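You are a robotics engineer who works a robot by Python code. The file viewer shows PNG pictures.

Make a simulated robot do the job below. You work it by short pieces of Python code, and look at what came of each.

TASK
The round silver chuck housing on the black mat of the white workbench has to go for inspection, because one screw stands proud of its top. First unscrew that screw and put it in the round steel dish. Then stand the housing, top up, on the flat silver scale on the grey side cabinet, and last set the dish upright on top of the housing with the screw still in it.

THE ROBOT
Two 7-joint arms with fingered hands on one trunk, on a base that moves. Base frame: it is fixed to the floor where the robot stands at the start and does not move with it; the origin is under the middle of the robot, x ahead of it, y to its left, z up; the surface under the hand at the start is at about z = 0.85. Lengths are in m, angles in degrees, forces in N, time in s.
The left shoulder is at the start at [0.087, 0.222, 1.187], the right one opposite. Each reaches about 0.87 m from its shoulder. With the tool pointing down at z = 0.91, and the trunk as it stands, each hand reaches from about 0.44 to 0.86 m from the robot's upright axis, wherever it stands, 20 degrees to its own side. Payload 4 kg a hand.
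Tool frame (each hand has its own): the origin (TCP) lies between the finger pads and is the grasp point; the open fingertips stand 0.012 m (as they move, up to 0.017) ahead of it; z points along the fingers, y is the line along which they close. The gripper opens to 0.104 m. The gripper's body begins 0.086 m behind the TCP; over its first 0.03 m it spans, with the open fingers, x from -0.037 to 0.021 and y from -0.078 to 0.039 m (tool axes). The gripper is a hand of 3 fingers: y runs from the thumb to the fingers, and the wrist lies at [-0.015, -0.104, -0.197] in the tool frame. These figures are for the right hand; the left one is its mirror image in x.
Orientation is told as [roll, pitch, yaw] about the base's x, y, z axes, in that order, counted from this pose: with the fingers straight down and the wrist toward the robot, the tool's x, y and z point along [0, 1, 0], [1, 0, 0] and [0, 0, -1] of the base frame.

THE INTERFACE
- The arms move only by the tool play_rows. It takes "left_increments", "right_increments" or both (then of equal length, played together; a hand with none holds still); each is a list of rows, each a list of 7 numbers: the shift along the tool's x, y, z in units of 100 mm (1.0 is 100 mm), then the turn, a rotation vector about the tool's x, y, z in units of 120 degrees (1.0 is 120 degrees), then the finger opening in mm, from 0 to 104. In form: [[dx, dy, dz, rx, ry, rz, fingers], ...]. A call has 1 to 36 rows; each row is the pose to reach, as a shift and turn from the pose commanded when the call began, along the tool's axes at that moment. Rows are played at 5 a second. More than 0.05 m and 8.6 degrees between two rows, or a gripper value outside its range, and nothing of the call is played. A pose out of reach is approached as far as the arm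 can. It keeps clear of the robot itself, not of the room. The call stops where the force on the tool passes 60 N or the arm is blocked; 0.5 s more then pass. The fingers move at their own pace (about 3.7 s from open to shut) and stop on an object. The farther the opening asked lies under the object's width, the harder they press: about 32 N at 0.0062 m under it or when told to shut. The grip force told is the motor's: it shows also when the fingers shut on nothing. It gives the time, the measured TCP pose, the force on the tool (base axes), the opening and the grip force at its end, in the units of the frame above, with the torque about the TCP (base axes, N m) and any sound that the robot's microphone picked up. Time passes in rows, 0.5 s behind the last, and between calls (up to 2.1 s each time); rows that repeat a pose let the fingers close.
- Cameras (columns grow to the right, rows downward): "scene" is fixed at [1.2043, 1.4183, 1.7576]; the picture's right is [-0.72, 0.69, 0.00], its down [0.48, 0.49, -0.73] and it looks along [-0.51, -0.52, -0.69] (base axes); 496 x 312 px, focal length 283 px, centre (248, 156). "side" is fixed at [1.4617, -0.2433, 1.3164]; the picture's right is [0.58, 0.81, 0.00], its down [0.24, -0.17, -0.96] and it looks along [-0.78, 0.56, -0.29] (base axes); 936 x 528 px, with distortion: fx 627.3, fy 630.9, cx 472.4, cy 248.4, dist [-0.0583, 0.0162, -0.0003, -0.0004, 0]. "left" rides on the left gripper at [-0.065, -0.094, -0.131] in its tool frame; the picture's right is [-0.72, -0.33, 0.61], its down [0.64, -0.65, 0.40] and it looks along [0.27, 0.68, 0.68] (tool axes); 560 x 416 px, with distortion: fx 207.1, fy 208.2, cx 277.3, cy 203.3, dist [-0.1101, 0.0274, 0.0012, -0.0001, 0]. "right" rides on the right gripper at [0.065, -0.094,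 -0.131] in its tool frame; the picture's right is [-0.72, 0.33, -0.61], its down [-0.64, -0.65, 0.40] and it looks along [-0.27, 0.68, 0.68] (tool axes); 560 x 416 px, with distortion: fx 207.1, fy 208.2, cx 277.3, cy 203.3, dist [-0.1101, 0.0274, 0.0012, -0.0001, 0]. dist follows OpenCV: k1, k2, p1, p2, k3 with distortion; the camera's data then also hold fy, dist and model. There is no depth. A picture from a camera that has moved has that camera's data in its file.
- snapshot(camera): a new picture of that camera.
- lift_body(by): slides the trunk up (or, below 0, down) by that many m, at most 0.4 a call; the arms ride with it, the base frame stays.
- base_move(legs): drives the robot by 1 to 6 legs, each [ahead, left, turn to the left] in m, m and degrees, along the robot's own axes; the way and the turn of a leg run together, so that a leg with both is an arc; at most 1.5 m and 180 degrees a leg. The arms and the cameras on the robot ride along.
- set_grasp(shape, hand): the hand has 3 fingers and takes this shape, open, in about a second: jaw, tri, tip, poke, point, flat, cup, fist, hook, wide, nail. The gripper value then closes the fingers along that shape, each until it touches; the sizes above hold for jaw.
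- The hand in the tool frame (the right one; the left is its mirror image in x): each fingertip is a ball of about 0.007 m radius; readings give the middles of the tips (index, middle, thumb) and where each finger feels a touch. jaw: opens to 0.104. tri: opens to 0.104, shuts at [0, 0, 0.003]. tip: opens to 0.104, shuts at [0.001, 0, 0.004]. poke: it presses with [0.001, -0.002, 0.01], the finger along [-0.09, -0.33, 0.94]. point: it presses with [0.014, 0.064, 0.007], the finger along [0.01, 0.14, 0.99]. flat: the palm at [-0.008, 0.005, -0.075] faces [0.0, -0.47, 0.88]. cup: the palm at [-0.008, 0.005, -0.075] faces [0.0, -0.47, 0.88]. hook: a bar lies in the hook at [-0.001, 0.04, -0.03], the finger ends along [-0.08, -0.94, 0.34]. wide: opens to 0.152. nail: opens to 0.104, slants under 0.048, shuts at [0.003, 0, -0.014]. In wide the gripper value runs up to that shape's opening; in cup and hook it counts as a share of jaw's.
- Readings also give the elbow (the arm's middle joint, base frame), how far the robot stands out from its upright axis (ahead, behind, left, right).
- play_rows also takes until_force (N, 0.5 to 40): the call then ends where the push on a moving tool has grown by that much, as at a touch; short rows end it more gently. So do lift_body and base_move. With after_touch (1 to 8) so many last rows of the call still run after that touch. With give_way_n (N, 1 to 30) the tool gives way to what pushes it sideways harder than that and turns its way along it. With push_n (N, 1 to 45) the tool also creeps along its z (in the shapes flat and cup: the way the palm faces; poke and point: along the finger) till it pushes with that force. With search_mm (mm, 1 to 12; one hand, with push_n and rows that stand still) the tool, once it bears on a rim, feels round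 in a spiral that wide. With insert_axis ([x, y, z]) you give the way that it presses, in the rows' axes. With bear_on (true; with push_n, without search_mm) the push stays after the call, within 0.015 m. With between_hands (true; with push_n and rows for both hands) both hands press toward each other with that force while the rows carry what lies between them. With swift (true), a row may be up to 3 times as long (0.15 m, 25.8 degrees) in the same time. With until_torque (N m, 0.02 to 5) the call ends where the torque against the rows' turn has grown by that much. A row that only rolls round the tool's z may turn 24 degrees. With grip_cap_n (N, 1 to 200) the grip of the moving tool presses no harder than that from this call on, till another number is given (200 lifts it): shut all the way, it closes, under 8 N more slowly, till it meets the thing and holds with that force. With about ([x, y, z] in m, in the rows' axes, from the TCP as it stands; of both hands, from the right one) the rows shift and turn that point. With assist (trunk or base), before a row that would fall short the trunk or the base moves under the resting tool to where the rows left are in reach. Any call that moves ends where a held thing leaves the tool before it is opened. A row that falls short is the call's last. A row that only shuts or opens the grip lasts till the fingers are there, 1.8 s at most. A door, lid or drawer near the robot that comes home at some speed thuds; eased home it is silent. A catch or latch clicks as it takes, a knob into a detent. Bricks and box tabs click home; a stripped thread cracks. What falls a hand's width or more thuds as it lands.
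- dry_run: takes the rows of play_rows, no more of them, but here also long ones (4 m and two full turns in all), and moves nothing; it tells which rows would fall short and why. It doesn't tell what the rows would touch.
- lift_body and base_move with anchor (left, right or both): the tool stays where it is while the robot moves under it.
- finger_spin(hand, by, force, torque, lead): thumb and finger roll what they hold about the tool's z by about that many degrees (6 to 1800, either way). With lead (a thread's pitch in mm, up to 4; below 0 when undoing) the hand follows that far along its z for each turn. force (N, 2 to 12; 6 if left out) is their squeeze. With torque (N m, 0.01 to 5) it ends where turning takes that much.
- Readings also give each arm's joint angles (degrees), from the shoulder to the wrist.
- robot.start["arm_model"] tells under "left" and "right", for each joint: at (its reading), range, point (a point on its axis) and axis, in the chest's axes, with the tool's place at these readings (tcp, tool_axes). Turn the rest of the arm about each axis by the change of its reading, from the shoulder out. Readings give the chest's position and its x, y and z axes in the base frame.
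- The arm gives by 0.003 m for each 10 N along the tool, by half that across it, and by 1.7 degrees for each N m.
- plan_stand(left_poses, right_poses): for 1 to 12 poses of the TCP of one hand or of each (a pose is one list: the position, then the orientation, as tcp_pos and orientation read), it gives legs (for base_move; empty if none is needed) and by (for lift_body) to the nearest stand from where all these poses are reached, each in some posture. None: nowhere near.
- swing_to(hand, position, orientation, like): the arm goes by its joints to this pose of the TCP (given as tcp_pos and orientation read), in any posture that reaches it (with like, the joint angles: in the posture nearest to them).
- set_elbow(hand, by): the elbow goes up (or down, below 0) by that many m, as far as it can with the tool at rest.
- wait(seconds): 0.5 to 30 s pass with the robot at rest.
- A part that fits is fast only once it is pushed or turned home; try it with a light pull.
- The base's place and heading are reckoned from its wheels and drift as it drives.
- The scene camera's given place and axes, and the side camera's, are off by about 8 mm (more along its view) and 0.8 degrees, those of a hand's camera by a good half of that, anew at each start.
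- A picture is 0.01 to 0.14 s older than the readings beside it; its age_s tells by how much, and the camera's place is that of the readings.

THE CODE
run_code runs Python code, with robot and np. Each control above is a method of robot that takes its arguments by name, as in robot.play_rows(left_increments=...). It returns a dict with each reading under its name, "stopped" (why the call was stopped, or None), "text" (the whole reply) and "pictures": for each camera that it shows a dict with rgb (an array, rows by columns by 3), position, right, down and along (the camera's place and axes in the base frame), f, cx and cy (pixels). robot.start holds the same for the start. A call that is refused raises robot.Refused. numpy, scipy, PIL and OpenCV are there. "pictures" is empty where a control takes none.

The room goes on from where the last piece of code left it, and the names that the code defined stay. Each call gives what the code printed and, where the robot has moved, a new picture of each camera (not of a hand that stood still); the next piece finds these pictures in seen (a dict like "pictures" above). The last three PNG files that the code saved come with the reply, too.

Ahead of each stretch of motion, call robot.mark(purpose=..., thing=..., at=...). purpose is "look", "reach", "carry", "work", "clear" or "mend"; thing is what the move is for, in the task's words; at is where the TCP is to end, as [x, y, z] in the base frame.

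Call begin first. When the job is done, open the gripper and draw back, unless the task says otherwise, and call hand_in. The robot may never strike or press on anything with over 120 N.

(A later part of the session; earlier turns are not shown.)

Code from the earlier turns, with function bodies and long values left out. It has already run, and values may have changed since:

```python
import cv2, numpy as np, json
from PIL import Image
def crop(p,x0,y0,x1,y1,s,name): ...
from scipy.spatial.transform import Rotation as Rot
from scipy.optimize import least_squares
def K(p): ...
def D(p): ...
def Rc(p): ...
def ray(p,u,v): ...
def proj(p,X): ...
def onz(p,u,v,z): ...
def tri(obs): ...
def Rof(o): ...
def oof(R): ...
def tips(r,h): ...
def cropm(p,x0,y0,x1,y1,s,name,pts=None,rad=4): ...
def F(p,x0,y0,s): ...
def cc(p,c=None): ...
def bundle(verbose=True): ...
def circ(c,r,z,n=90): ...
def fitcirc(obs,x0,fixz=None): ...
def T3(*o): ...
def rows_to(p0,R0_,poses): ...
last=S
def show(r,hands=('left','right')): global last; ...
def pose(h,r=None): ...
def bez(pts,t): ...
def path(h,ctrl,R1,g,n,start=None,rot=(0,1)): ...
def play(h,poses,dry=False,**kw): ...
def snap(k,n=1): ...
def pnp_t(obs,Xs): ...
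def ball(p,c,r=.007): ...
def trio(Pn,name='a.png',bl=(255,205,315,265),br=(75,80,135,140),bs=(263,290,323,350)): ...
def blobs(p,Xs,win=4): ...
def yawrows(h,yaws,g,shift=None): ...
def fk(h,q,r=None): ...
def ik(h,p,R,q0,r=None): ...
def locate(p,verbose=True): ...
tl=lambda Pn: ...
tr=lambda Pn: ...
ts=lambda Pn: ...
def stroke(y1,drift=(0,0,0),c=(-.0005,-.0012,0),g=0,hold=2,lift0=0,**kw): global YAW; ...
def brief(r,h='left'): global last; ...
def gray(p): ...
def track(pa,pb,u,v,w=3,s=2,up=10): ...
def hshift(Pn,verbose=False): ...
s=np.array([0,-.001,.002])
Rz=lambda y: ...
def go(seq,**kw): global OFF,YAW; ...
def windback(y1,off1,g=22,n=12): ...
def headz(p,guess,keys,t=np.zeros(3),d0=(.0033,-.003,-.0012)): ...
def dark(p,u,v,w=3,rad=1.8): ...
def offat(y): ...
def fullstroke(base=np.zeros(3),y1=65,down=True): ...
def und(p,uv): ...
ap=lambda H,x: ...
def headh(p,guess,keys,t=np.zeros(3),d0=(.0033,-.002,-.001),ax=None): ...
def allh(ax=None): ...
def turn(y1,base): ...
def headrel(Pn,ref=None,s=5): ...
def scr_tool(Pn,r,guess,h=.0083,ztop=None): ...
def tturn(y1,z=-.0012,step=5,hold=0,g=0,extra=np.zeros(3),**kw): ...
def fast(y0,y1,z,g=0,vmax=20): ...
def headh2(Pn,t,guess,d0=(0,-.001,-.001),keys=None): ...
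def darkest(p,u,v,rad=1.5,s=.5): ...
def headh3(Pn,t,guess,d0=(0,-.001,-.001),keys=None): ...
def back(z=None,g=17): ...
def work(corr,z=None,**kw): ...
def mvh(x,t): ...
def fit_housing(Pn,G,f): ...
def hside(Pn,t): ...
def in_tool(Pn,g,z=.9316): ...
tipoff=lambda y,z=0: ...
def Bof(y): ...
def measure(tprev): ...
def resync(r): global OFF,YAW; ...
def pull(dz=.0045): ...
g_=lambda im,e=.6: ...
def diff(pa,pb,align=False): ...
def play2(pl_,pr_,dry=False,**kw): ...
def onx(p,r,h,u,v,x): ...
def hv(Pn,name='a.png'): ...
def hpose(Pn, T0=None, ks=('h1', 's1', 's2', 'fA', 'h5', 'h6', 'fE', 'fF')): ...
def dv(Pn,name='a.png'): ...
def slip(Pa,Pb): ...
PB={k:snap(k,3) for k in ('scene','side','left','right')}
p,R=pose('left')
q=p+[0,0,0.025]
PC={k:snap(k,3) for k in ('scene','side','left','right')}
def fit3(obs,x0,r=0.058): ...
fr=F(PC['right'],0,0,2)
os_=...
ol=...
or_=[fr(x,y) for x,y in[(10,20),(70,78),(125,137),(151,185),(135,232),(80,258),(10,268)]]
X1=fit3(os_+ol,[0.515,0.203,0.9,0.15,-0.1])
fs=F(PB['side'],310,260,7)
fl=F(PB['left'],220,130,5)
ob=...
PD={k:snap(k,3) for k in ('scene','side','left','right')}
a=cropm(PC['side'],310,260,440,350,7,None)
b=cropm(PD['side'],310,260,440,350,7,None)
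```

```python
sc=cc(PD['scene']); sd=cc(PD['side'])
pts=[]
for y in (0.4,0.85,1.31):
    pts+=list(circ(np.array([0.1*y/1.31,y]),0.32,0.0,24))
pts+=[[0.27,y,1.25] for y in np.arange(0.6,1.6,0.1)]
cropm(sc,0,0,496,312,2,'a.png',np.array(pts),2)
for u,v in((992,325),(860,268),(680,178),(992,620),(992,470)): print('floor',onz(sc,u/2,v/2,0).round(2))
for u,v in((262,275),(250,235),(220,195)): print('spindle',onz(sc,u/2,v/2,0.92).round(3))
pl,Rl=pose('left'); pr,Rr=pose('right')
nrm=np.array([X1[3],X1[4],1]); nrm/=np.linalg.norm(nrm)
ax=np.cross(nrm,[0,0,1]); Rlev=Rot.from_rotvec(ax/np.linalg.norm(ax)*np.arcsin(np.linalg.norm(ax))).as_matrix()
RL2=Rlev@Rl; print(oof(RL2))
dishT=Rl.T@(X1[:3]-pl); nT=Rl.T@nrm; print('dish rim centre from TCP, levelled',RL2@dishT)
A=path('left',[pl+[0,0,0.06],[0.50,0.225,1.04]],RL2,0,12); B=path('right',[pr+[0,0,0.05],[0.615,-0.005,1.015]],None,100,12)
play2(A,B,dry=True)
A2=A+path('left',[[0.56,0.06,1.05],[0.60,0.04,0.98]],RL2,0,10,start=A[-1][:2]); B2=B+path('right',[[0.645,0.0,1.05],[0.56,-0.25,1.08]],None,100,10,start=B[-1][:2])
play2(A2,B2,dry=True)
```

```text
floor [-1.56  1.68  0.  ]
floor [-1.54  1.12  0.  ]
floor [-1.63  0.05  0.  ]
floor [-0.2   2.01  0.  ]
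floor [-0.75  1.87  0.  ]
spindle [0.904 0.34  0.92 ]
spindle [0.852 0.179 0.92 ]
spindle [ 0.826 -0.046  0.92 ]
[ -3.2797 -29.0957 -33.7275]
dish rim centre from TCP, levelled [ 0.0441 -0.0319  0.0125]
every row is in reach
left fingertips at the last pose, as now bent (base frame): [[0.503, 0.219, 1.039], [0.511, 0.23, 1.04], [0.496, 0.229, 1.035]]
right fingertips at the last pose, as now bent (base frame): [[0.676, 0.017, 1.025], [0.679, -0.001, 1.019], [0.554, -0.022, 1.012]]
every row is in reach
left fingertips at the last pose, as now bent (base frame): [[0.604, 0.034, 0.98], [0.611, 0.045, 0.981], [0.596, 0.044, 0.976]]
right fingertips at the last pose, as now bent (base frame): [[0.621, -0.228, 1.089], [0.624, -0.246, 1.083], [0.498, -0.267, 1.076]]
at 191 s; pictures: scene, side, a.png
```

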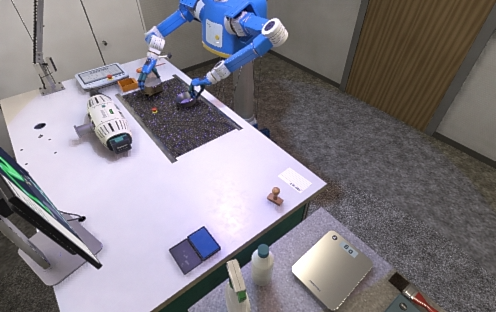

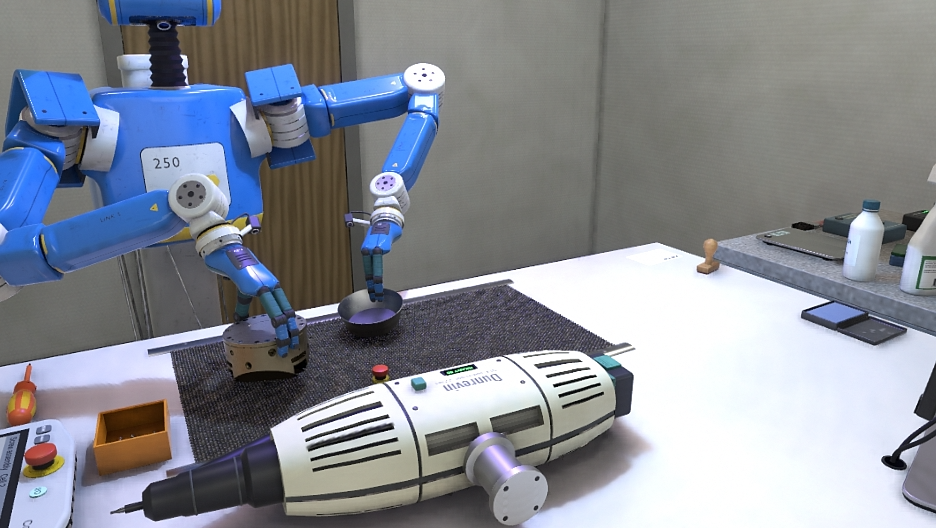

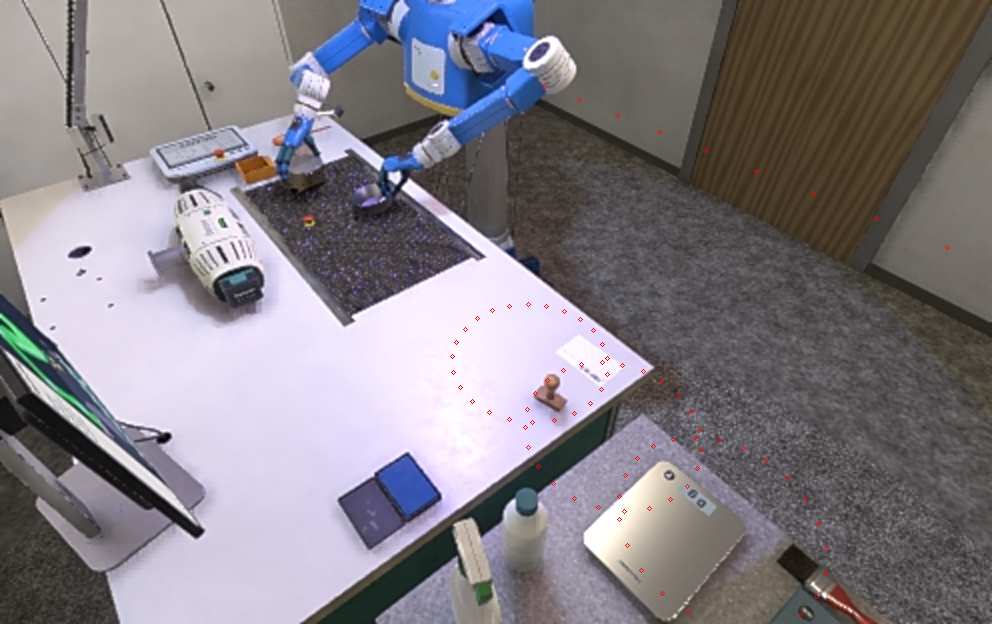

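```python
robot.mark(purpose='carry',thing='chuck housing and round steel dish',at=[0.615,-0.005,1.015])
r=play2(A,B)
PE={k:snap(k,3) for k in ('scene','side','left','right')}
slip(PD,PE)
a=cropm(PD['left'],220,130,360,290,5,None);b=cropm(PE['left'],220,130,360,290,5,None)
Image.fromarray(np.hstack([a,b])).save('a.png')
cropm(PE['side'],200,170,460,350,5,'b.png');
```

```text
stopped: None t 193.7
left_tcp_pos: [0.4992, 0.226, 1.0391]
left_orientation: [-3.4, -29.0, -33.6]
left_wrist_force: [-0.3, -0.7, -1.0]
left_moment: [-0.01, 0.03, 0.0]
left_opening: 0.0
left_gripper_force: 15.9
left_shape: wide
left_fingertips: [[-0.0025, 0.0056, 0.0046], [0.0127, 0.0063, 0.0047], [0.0022, -0.0074, 0.0021]]
left_touch: [[-0.0015, 0.0006, 0.003], [0.0124, 0.0017, 0.0033], [0.0024, -0.0016, 0.0029]]
left_joint angles: [82.3, 107.6, -97.9, 136.0, 8.8, -6.0, 88.2]
left_elbow: [0.1176, 0.5307, 1.2867]
right_tcp_pos: [0.6159, -0.0054, 1.0159]
right_orientation: [-0.1, -4.2, 15.0]
right_wrist_force: [0.0, 0.1, -13.1]
right_moment: [-0.02, 0.02, -0.04]
right_opening: 0.1183
right_gripper_force: 31.8
right_shape: wide
right_fingertips: [[0.0059, 0.066, -0.0037], [-0.0119, 0.0648, 0.0027], [0.0002, -0.0623, -0.0009]]
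right_touch: [[0.0061, 0.0621, -0.0142], [-0.0102, 0.0601, 0.0014], [0.0002, -0.0572, -0.0138]]
right_joint angles: [61.6, 32.6, -43.6, 103.1, 39.1, -87.8, 49.3]
right_elbow: [0.3753, -0.3226, 1.0895]
left joints allow a turn about the tool's z of: [270.0, -30.0]
right joints allow a turn about the tool's z of: [140.0, -150.0]
trunk travel left (down, up): [-0.597, 0.343]
robot x, y, heading: [-0.0006, -0.001, 0.2]
stands out: [0.696, 0.305, 0.607, 0.393]
chest position: [0.0057, 0.0016, 1.1828]
housing in hand, px [[-0.10000000000000009, 0.0], [0.0, 0.09999999999999964], [0.0, 0.0], [0.0, 0.0]]
at 194 s; pictures: scene, right, left, side, a.png, b.png
```

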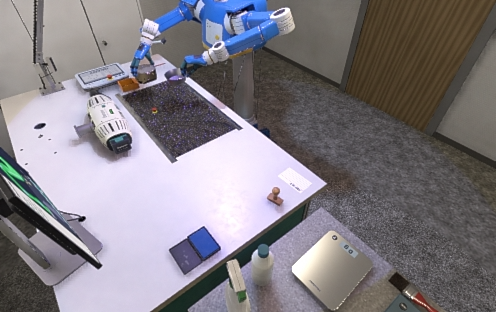

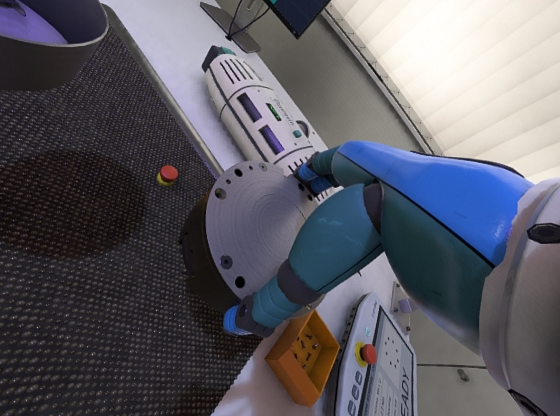

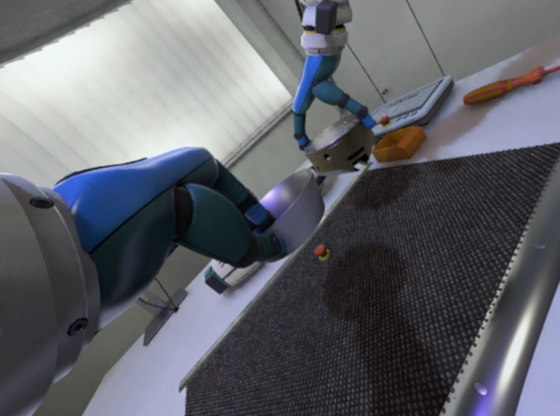

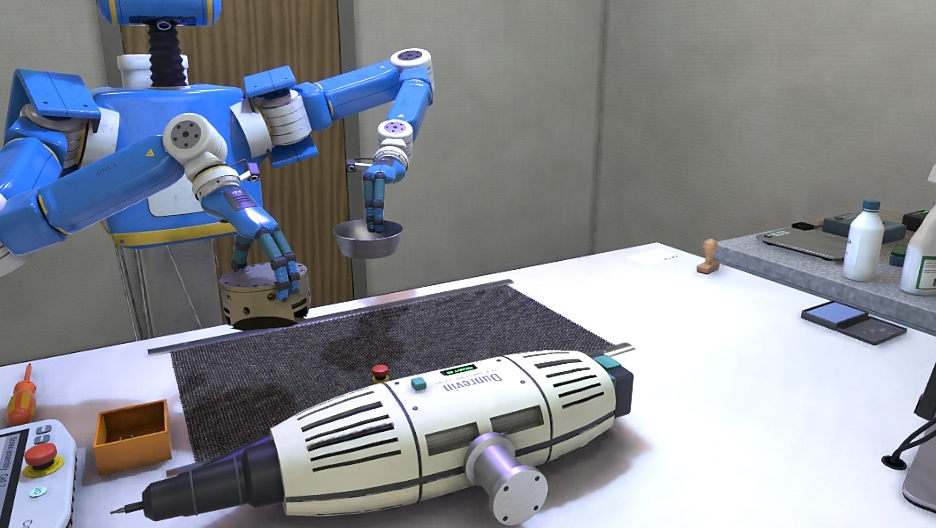

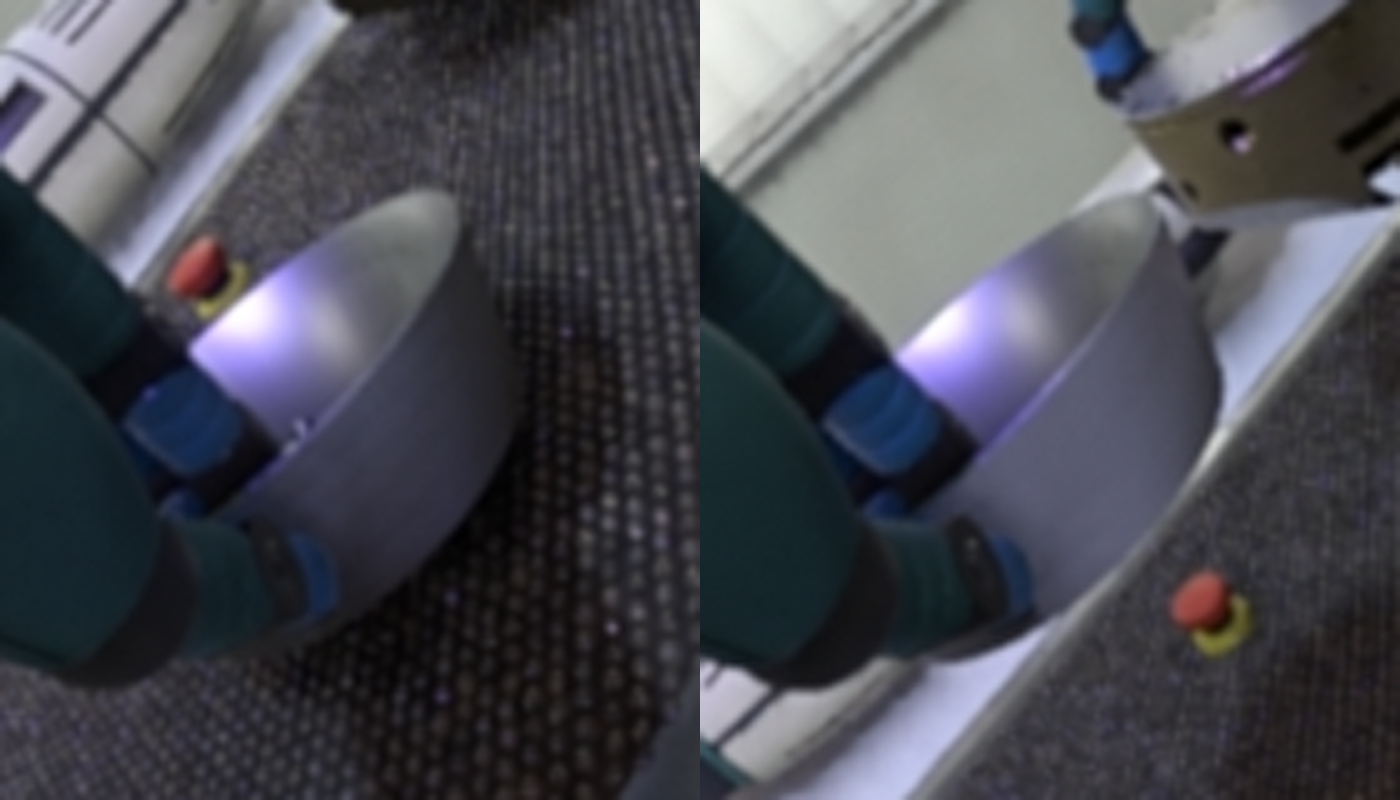

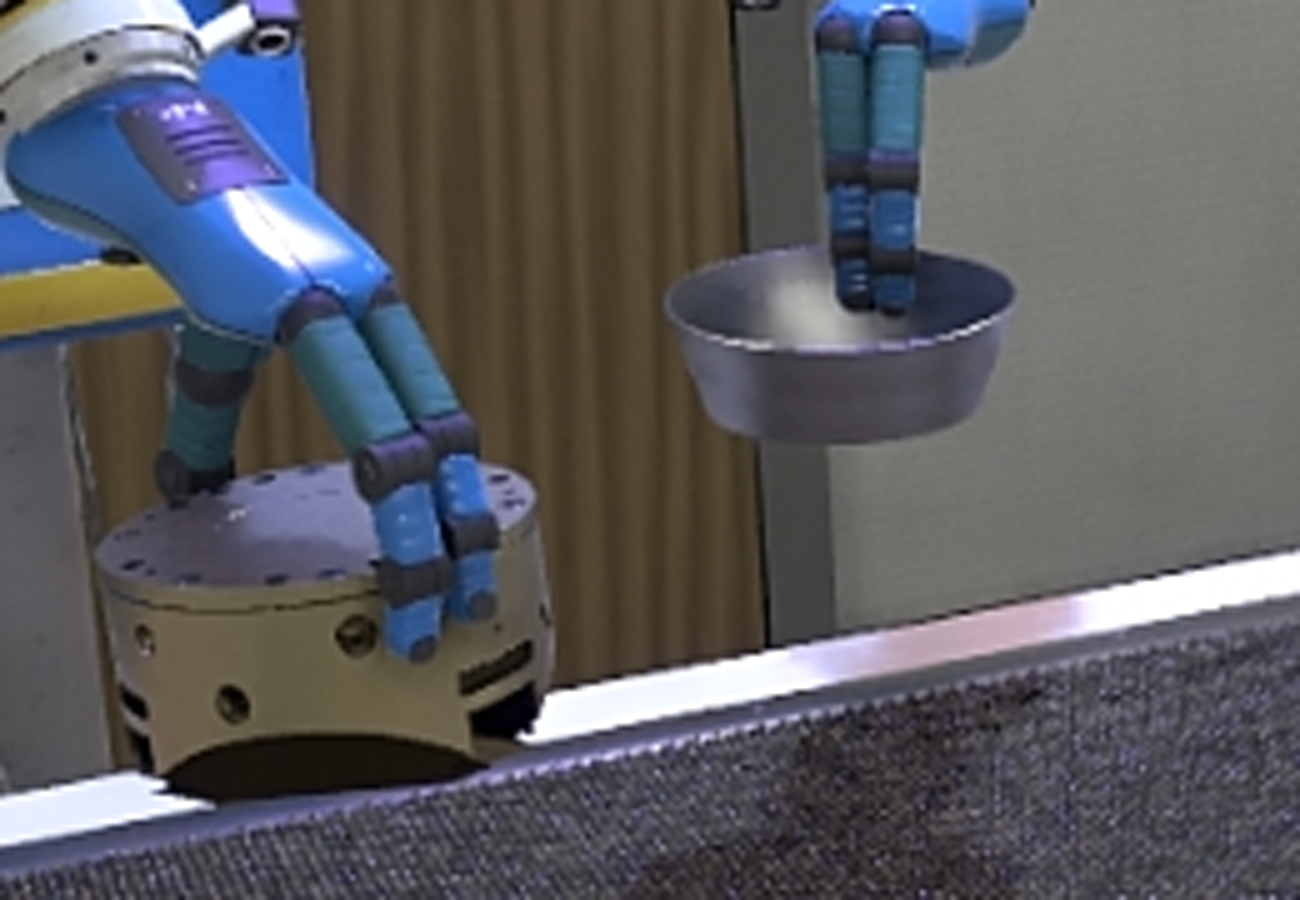

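```python
robot.mark(purpose='carry',thing='chuck housing and round steel dish',at=[0.72,1.316,1.016])
r=robot.base_move(legs=[[0.11,1.32,0]]); show(r)
PF={k:snap(k,3) for k in ('scene','side','left','right')}
slip(PE,PF)
a=cropm(PE['left'],220,130,360,290,5,None);b=cropm(PF['left'],220,130,360,290,5,None)
Image.fromarray(np.hstack([a,b])).save('a.png')
cropm(PF['side'],700,100,936,300,5,'b.png')
cropm(PF['scene'],256,120,496,312,5,'c.png');
```

```text
stopped: None t 200.6
left_tcp_pos: [0.6028, 1.5542, 1.0408]
left_orientation: [-3.3, -29.1, -34.0]
left_wrist_force: [-1.1, 0.5, -0.4]
left_moment: [0.02, 0.03, -0.03]
left_opening: 0.0
left_gripper_force: 15.4
left_shape: wide
left_fingertips: [[-0.0015, 0.0036, 0.0046], [0.0109, 0.0066, 0.003], [0.0019, -0.0081, 0.0016]]
left_touch: [[-0.0012, -0.0002, 0.0027], [0.0115, 0.0013, 0.0017], [0.0028, -0.003, 0.0029]]
left_joint angles: [82.4, 107.5, -97.9, 136.1, 8.9, -6.2, 88.1]
left_elbow: [0.2253, 1.8625, 1.2875]
right_tcp_pos: [0.7189, 1.3242, 1.0151]
right_orientation: [-0.1, -4.2, 14.6]
right_wrist_force: [-0.9, 0.5, -13.7]
right_moment: [-0.03, 0.03, 0.02]
right_opening: 0.1186
right_gripper_force: 32.0
right_shape: wide
right_fingertips: [[0.0057, 0.0669, -0.0047], [-0.0119, 0.0648, 0.0027], [-0.0001, -0.0619, -0.0003]]
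right_touch: [[0.0063, 0.0619, -0.0139], [-0.0101, 0.0616, 0.0019], [0.0002, -0.0569, -0.013]]
right_joint angles: [61.5, 32.8, -43.6, 103.2, 39.2, -87.8, 49.3]
right_elbow: [0.4782, 1.0108, 1.0875]
trunk travel left (down, up): [-0.598, 0.342]
robot x, y, heading: [0.1033, 1.3366, -0.5]
stands out: [0.696, 0.317, 0.606, 0.395]
chest position: [0.1097, 1.3337, 1.1822]
housing in hand, px [[-0.20000000000000018, 0.09999999999999964], [0.40000000000000036, 0.5], [0.0, -0.3999999999999999], [0.20000000000000018, -0.3999999999999999]]
at 201 s; pictures: scene, right, left, side, a.png, b.png, c.png
```

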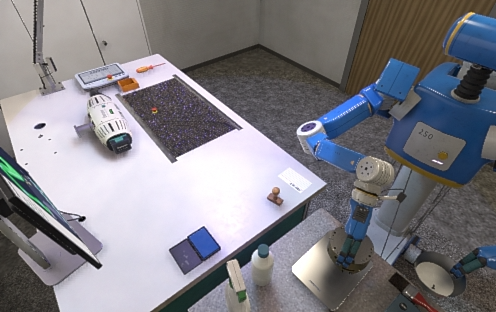

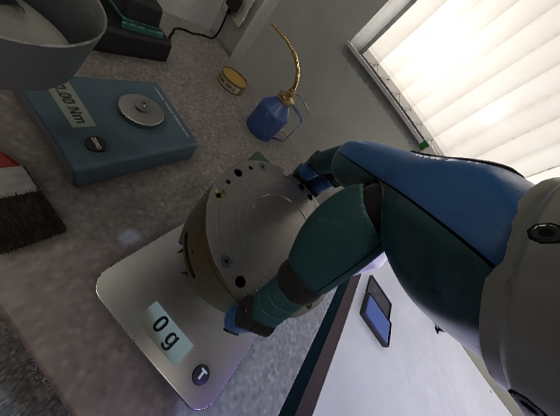

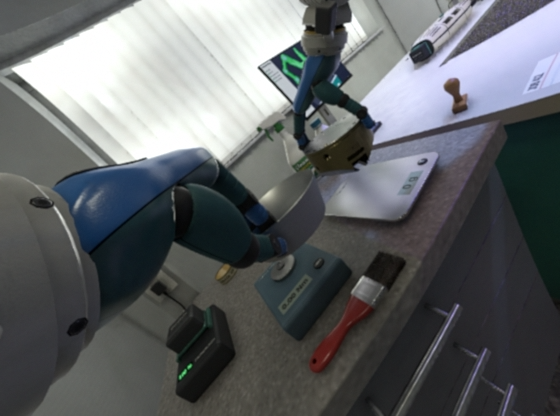

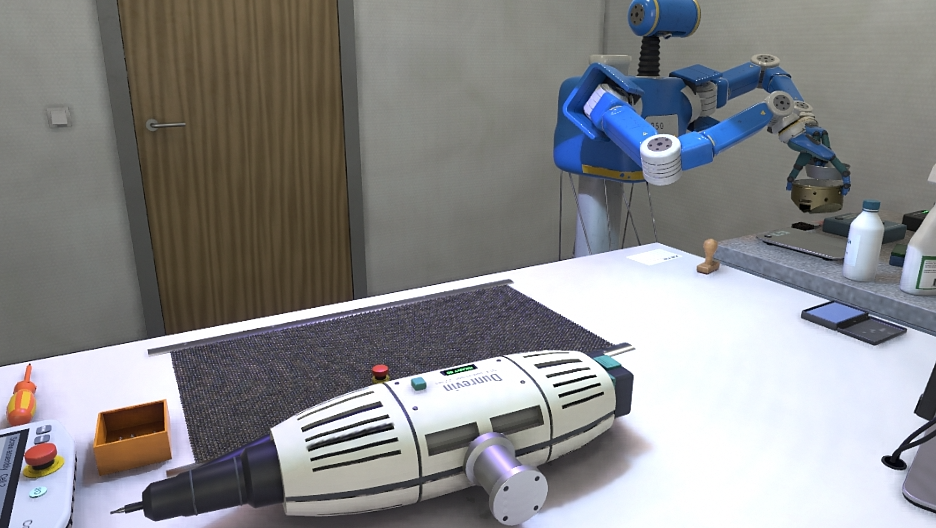

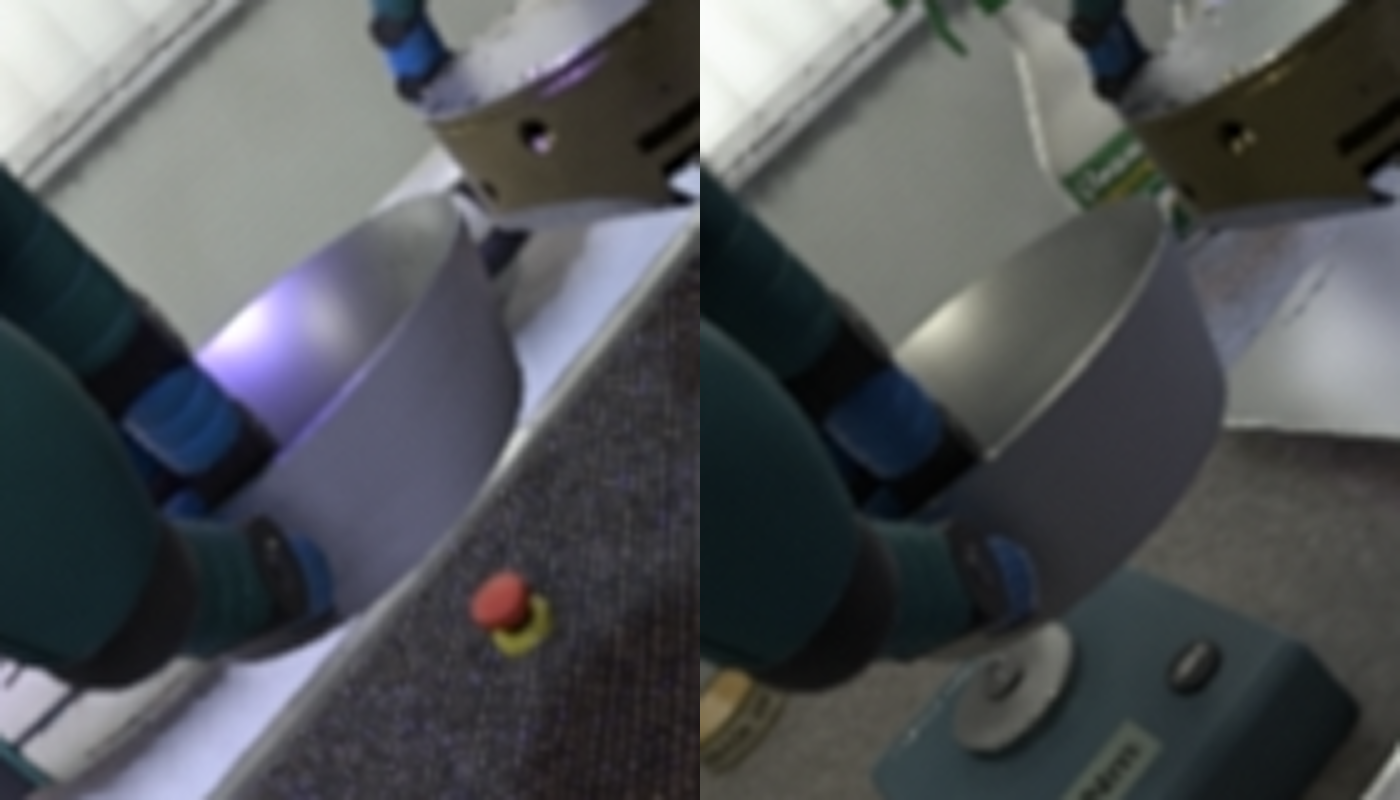

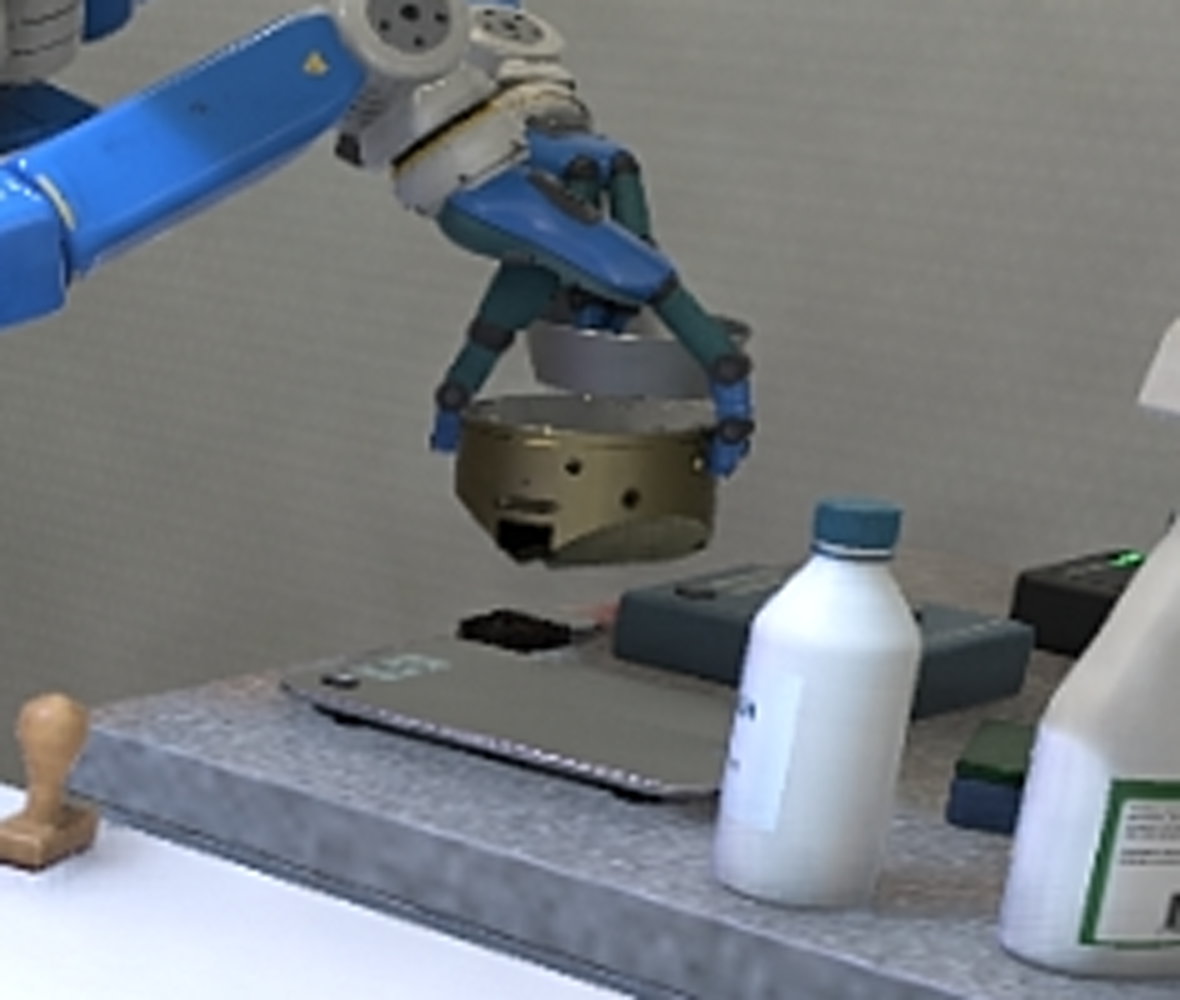

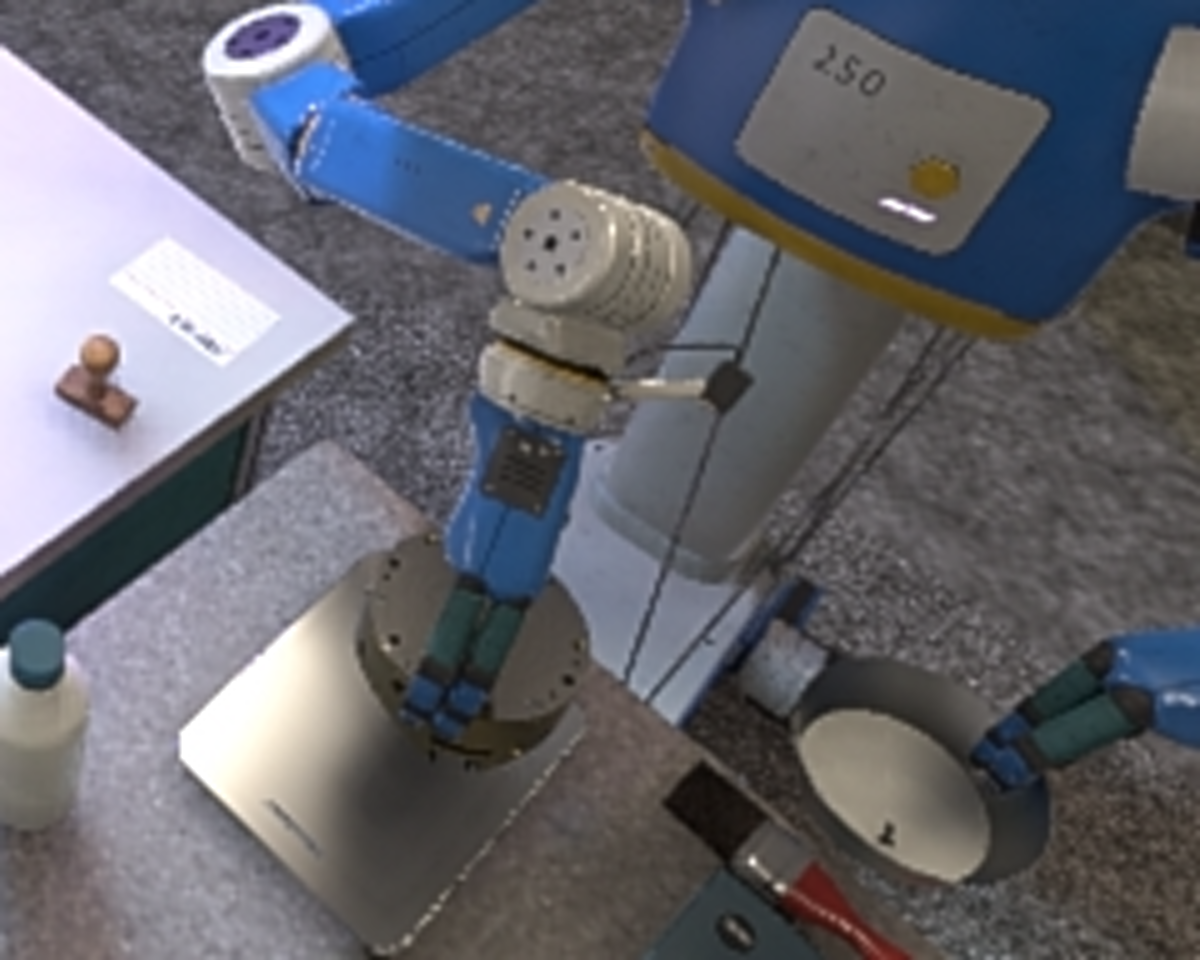

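```python
fc=F(PF['scene'],256,120,5); fs=F(PF['side'],700,100,5)
oh=[fc(x,y) for x,y in[(400,542),(375,580),(371,620),(385,665),(520,720),(565,703),(588,660),(582,615),(560,582)]]+[fs(x,y) for x,y in[(462,412),(500,398),(480,422),(560,431),(640,433),(700,428)]]
XH=fit3(oh,[0.72,1.32,1.03,0.01,0.01],r=0.059)
print('TCP',pose('right')[0])
# scale corners from the earlier scene picture
f0=F(PD['scene'],0,0,2)
Ssc=np.array([onz(cc(p),u,v,0.888) for p,u,v in [f0(*q) for q in((662,457),(750,531),(668,623),(580,538))]]); print(Ssc.round(3),Ssc.mean(0).round(4))
btn=onz(cc(PD['scene']),*f0(669,476)[1:],0.89); print('button scene',btn.round(4))
print('button hand cams',T3((PF['right'],200.5,374.5),(PF['left'],421.5,162)))
print('button right',onz(cc(PF['right']),200.5,374.5,0.89).round(4),'left',onz(cc(PF['left']),421.5,162,0.89).round(4))
cropm(PF['right'],60,140,340,416,4,'a.png',np.vstack([Ssc,btn]))
cropm(PF['left'],280,90,460,240,6,'b.png',np.vstack([Ssc,btn]))
cropm(PF['scene'],310,210,390,290,12,'c.png',circ(XH[:2],0.059,XH[2],24),3);
```

```text
centre [0.7188 1.3317 1.027 ] tilt 2.4 towards 89.0 res [-0.1 -0.3  0.5  1.6 -0.5  0.1  0.5  0.6  0.1  0.3  0.5  0.9 -0.3 -1.4
 -0.8]
TCP [0.7189 1.3242 1.0151]
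[[0.626 1.235 0.888]
 [0.638 1.407 0.888]
 [0.845 1.393 0.888]
 [0.84  1.228 0.888]] [0.7369 1.3159 0.888 ]
button scene [0.6493 1.2644 0.89  ]
button hand cams (array([0.6472, 1.2547, 0.8868]), [array([ 0. , -0.2]), array([ 0.1, -0. ])])
button right [0.6466 1.2559 0.89  ] left [0.6444 1.2596 0.89  ]
at 201 s; pictures: a.png, b.png, c.png
```

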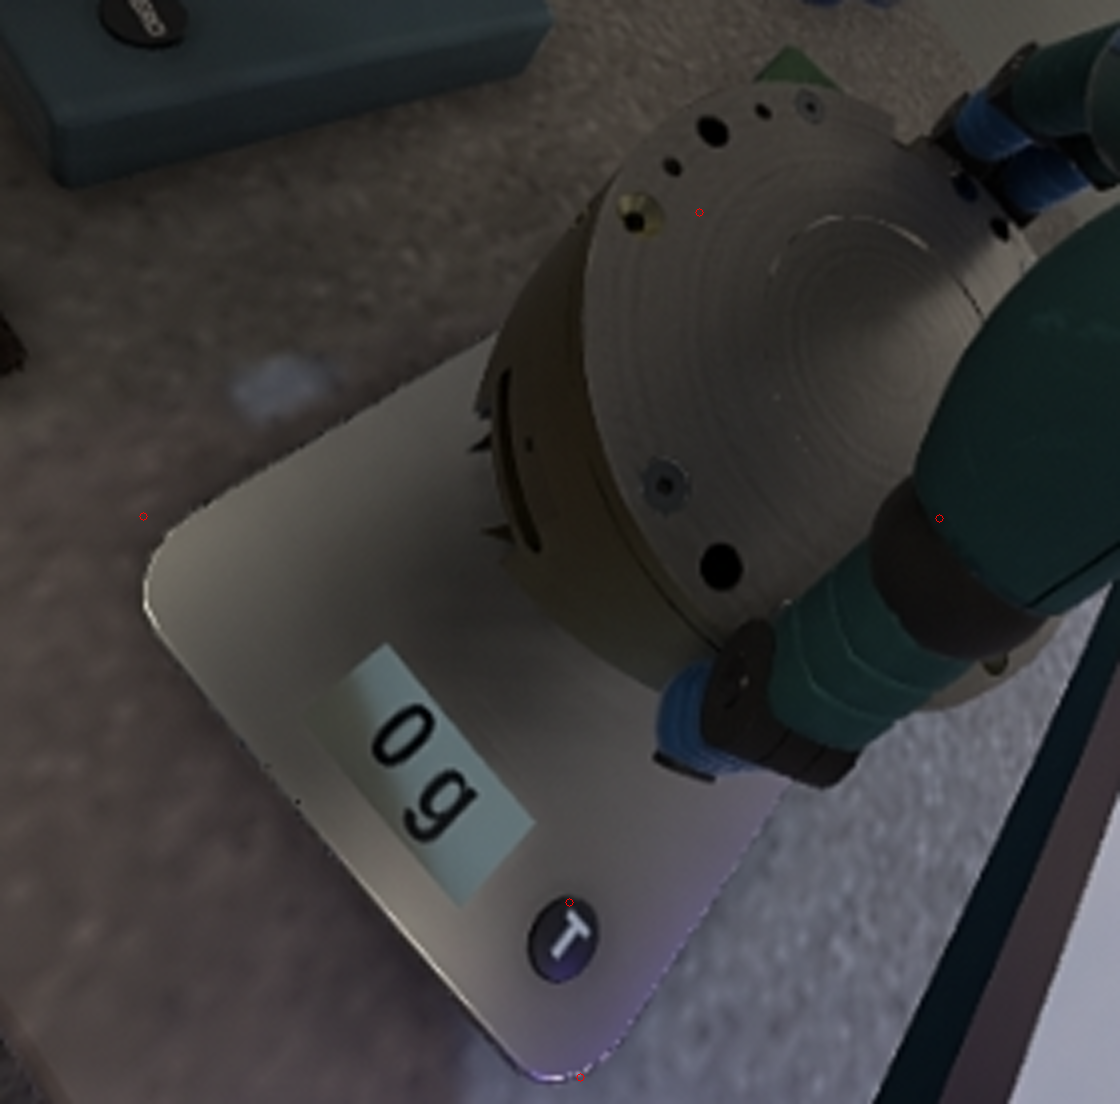

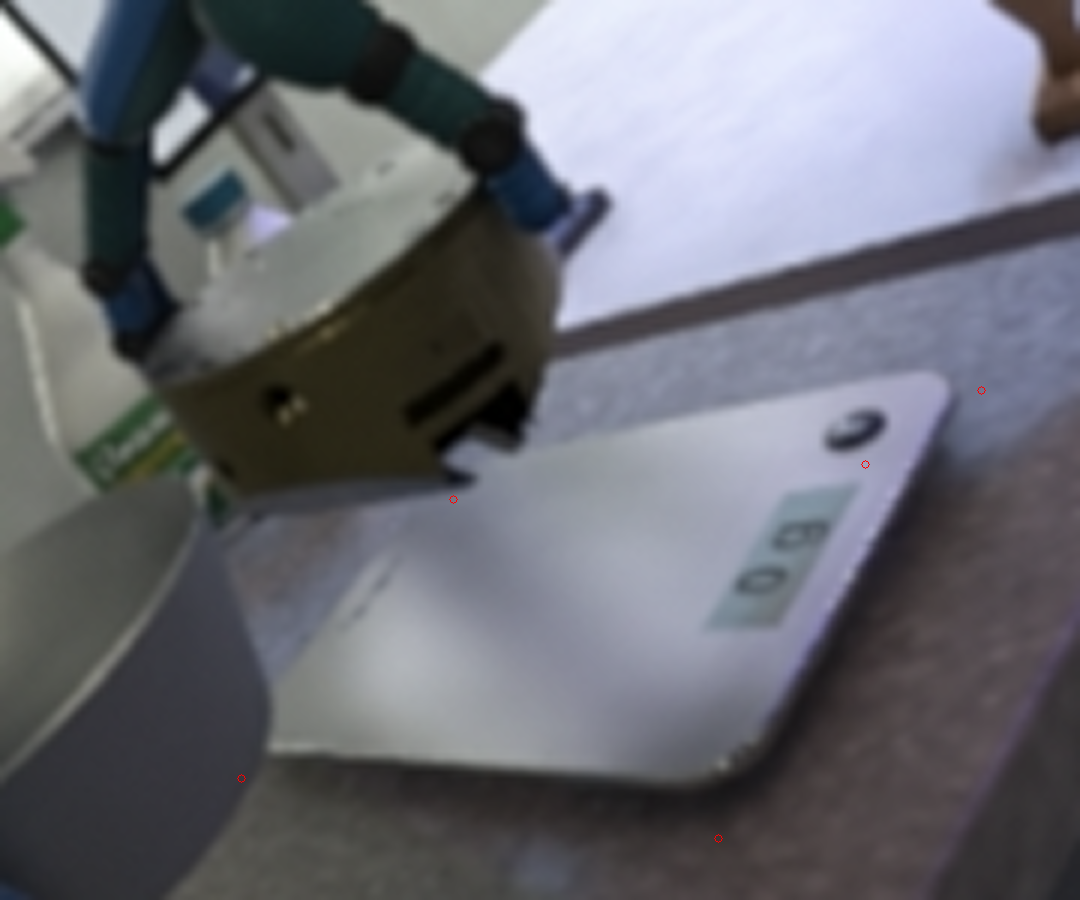

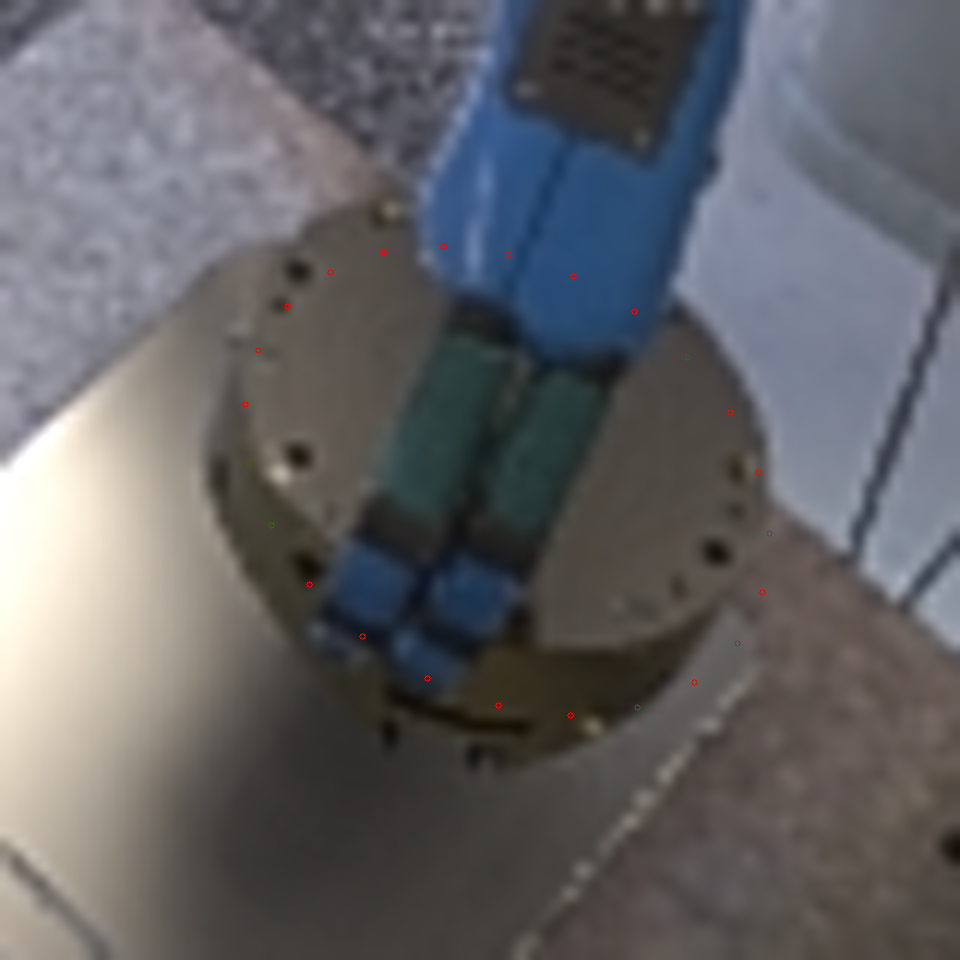

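```python
fr=F(PF['right'],60,140,4); fl=F(PF['left'],280,90,6)
o1=[fr(*q) for q in[(760,84),(700,103),(640,148),(600,205),(583,290),(587,380),(615,480),(665,575),(715,640),(850,95),(1030,255),(950,708),(1030,655)]]
o2=[fl(*q) for q in[(160,385),(230,372),(300,335),(380,275),(450,212),(440,150),(380,160),(300,210),(220,270)]]
for rr in (0.058,0.059,0.06):
    fit3(o1,[0.72,1.32,1.03,0.01,0.01],r=rr); XH2=fit3(o1+o2,[0.72,1.32,1.03,0.01,0.01],r=rr)
```

```text
centre [0.7189 1.3235 1.0329] tilt 4.5 towards -140.0 res [-0.1 -0.7 -0.2  1.1  0.2 -0.3 -0.7 -0.4  0.9  0.3  0.1  0.  -0.2]
centre [0.7202 1.3236 1.0316] tilt 4.9 towards -165.0 res [ 1.1  0.3  0.3  1.  -0.4 -1.1 -1.3 -0.4  1.4  1.  -0.6  1.6  0.5  0.6
  1.6  1.4  0.4  0.  -1.5  0.7  0.1 -0. ]
centre [0.7208 1.323  1.0311] tilt 4.5 towards -140.0 res [-0.1 -0.7 -0.2  1.1  0.2 -0.3 -0.7 -0.4  0.9  0.3  0.1  0.  -0.2]
centre [0.7215 1.3231 1.0307] tilt 4.6 towards -161.0 res [ 0.6 -0.1  0.   0.9 -0.3 -0.8 -1.1 -0.3  1.3  0.6 -0.8  0.8 -0.2 -0.1
  1.1  1.   0.1 -0.3 -1.2  1.1  0.5  0.4]
centre [0.7226 1.3225 1.0294] tilt 4.5 towards -140.0 res [-0.1 -0.7 -0.2  1.1  0.2 -0.3 -0.7 -0.4  0.9  0.3  0.1  0.  -0.2]
centre [0.7229 1.3225 1.0298] tilt 4.4 towards -157.0 res [ 0.1 -0.5 -0.2  0.9 -0.1 -0.6 -0.8 -0.3  1.3  0.2 -1.   0.1 -0.9 -0.8
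  0.7  0.7 -0.2 -0.6 -0.8  1.5  0.9  0.8]
at 201 s; pictures: none, as the robot has not moved
```

```python
fs=F(PE['side'],200,170,5)
o3=[fs(*q) for q in[(95,555),(130,520),(240,475),(310,463),(500,465),(535,490),(525,520),(370,575),(300,586),(220,590),(150,587),(110,575)]]
fr=F(PE['right'],60,140,4); fl=F(PE['left'],280,90,6)
o1e=[(PE['right'],u,v) for p,u,v in o1]; o2e=[(PE['left'],u,v) for p,u,v in o2]
x0=[0.617,-0.005,1.03,0.01,0.01]
Xa=fit3(o3,x0,r=0.06); Xb=fit3(o2e,x0,r=0.06); Xc=fit3(o1e,x0,r=0.06); Xd=fit3(o3+o1e+o2e,x0,r=0.06)
def ring(x,r,n=36,dz=0):
    nn=np.array([x[3],x[4],1.]); nn/=np.linalg.norm(nn); e1=np.cross(nn,[0,1,0]); e1/=np.linalg.norm(e1); e2=np.cross(nn,e1)
    t=np.linspace(0,2*np.pi,n,endpoint=False); return x[:3]+dz*nn+r*(np.outer(np.cos(t),e1)+np.outer(np.sin(t),e2))
cropm(cc(PE['right']),170,140,350,340,5,'a.png',ring(Xd,0.06),2)
cropm(cc(PE['left']),290,100,390,190,10,'b.png',ring(Xd,0.06),2)
cropm(cc(PE['side']),210,250,320,340,10,'c.png',ring(Xd,0.06),2);
```

```text
centre [ 0.6179 -0.0045  1.0311] tilt 2.9 towards -144.0 res [-0.  -0.7  0.4  0.2  0.1 -0.5  0.5 -0.1 -0.2 -0.3  0.1  0.2]
centre [ 0.6477 -0.0311  1.0234] tilt 5.8 towards 168.0 res [ 0.   0.1 -0.  -0.4  0.4 -0.4  0.7 -0.2 -0.1]
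centre [ 0.6193 -0.0073  1.0295] tilt 4.5 towards -142.0 res [-0.1 -0.7 -0.2  1.1  0.2 -0.3 -0.7 -0.4  0.9  0.3  0.1  0.  -0.2]
centre [ 0.619  -0.0068  1.0307] tilt 3.6 towards -157.0 res [-1.5 -0.3  1.5  1.4  1.4  1.   1.1  0.1 -0.  -0.4 -0.4 -0.9 -0.5 -1.3
 -1.1  0.2 -0.5 -0.7 -0.6  0.1  1.7  0.  -0.8 -0.2 -1.5 -0.8  0.9  1.1
  0.4  0.1 -1.3  1.2  0.9  0.9]
at 201 s; pictures: a.png, b.png, c.png
```

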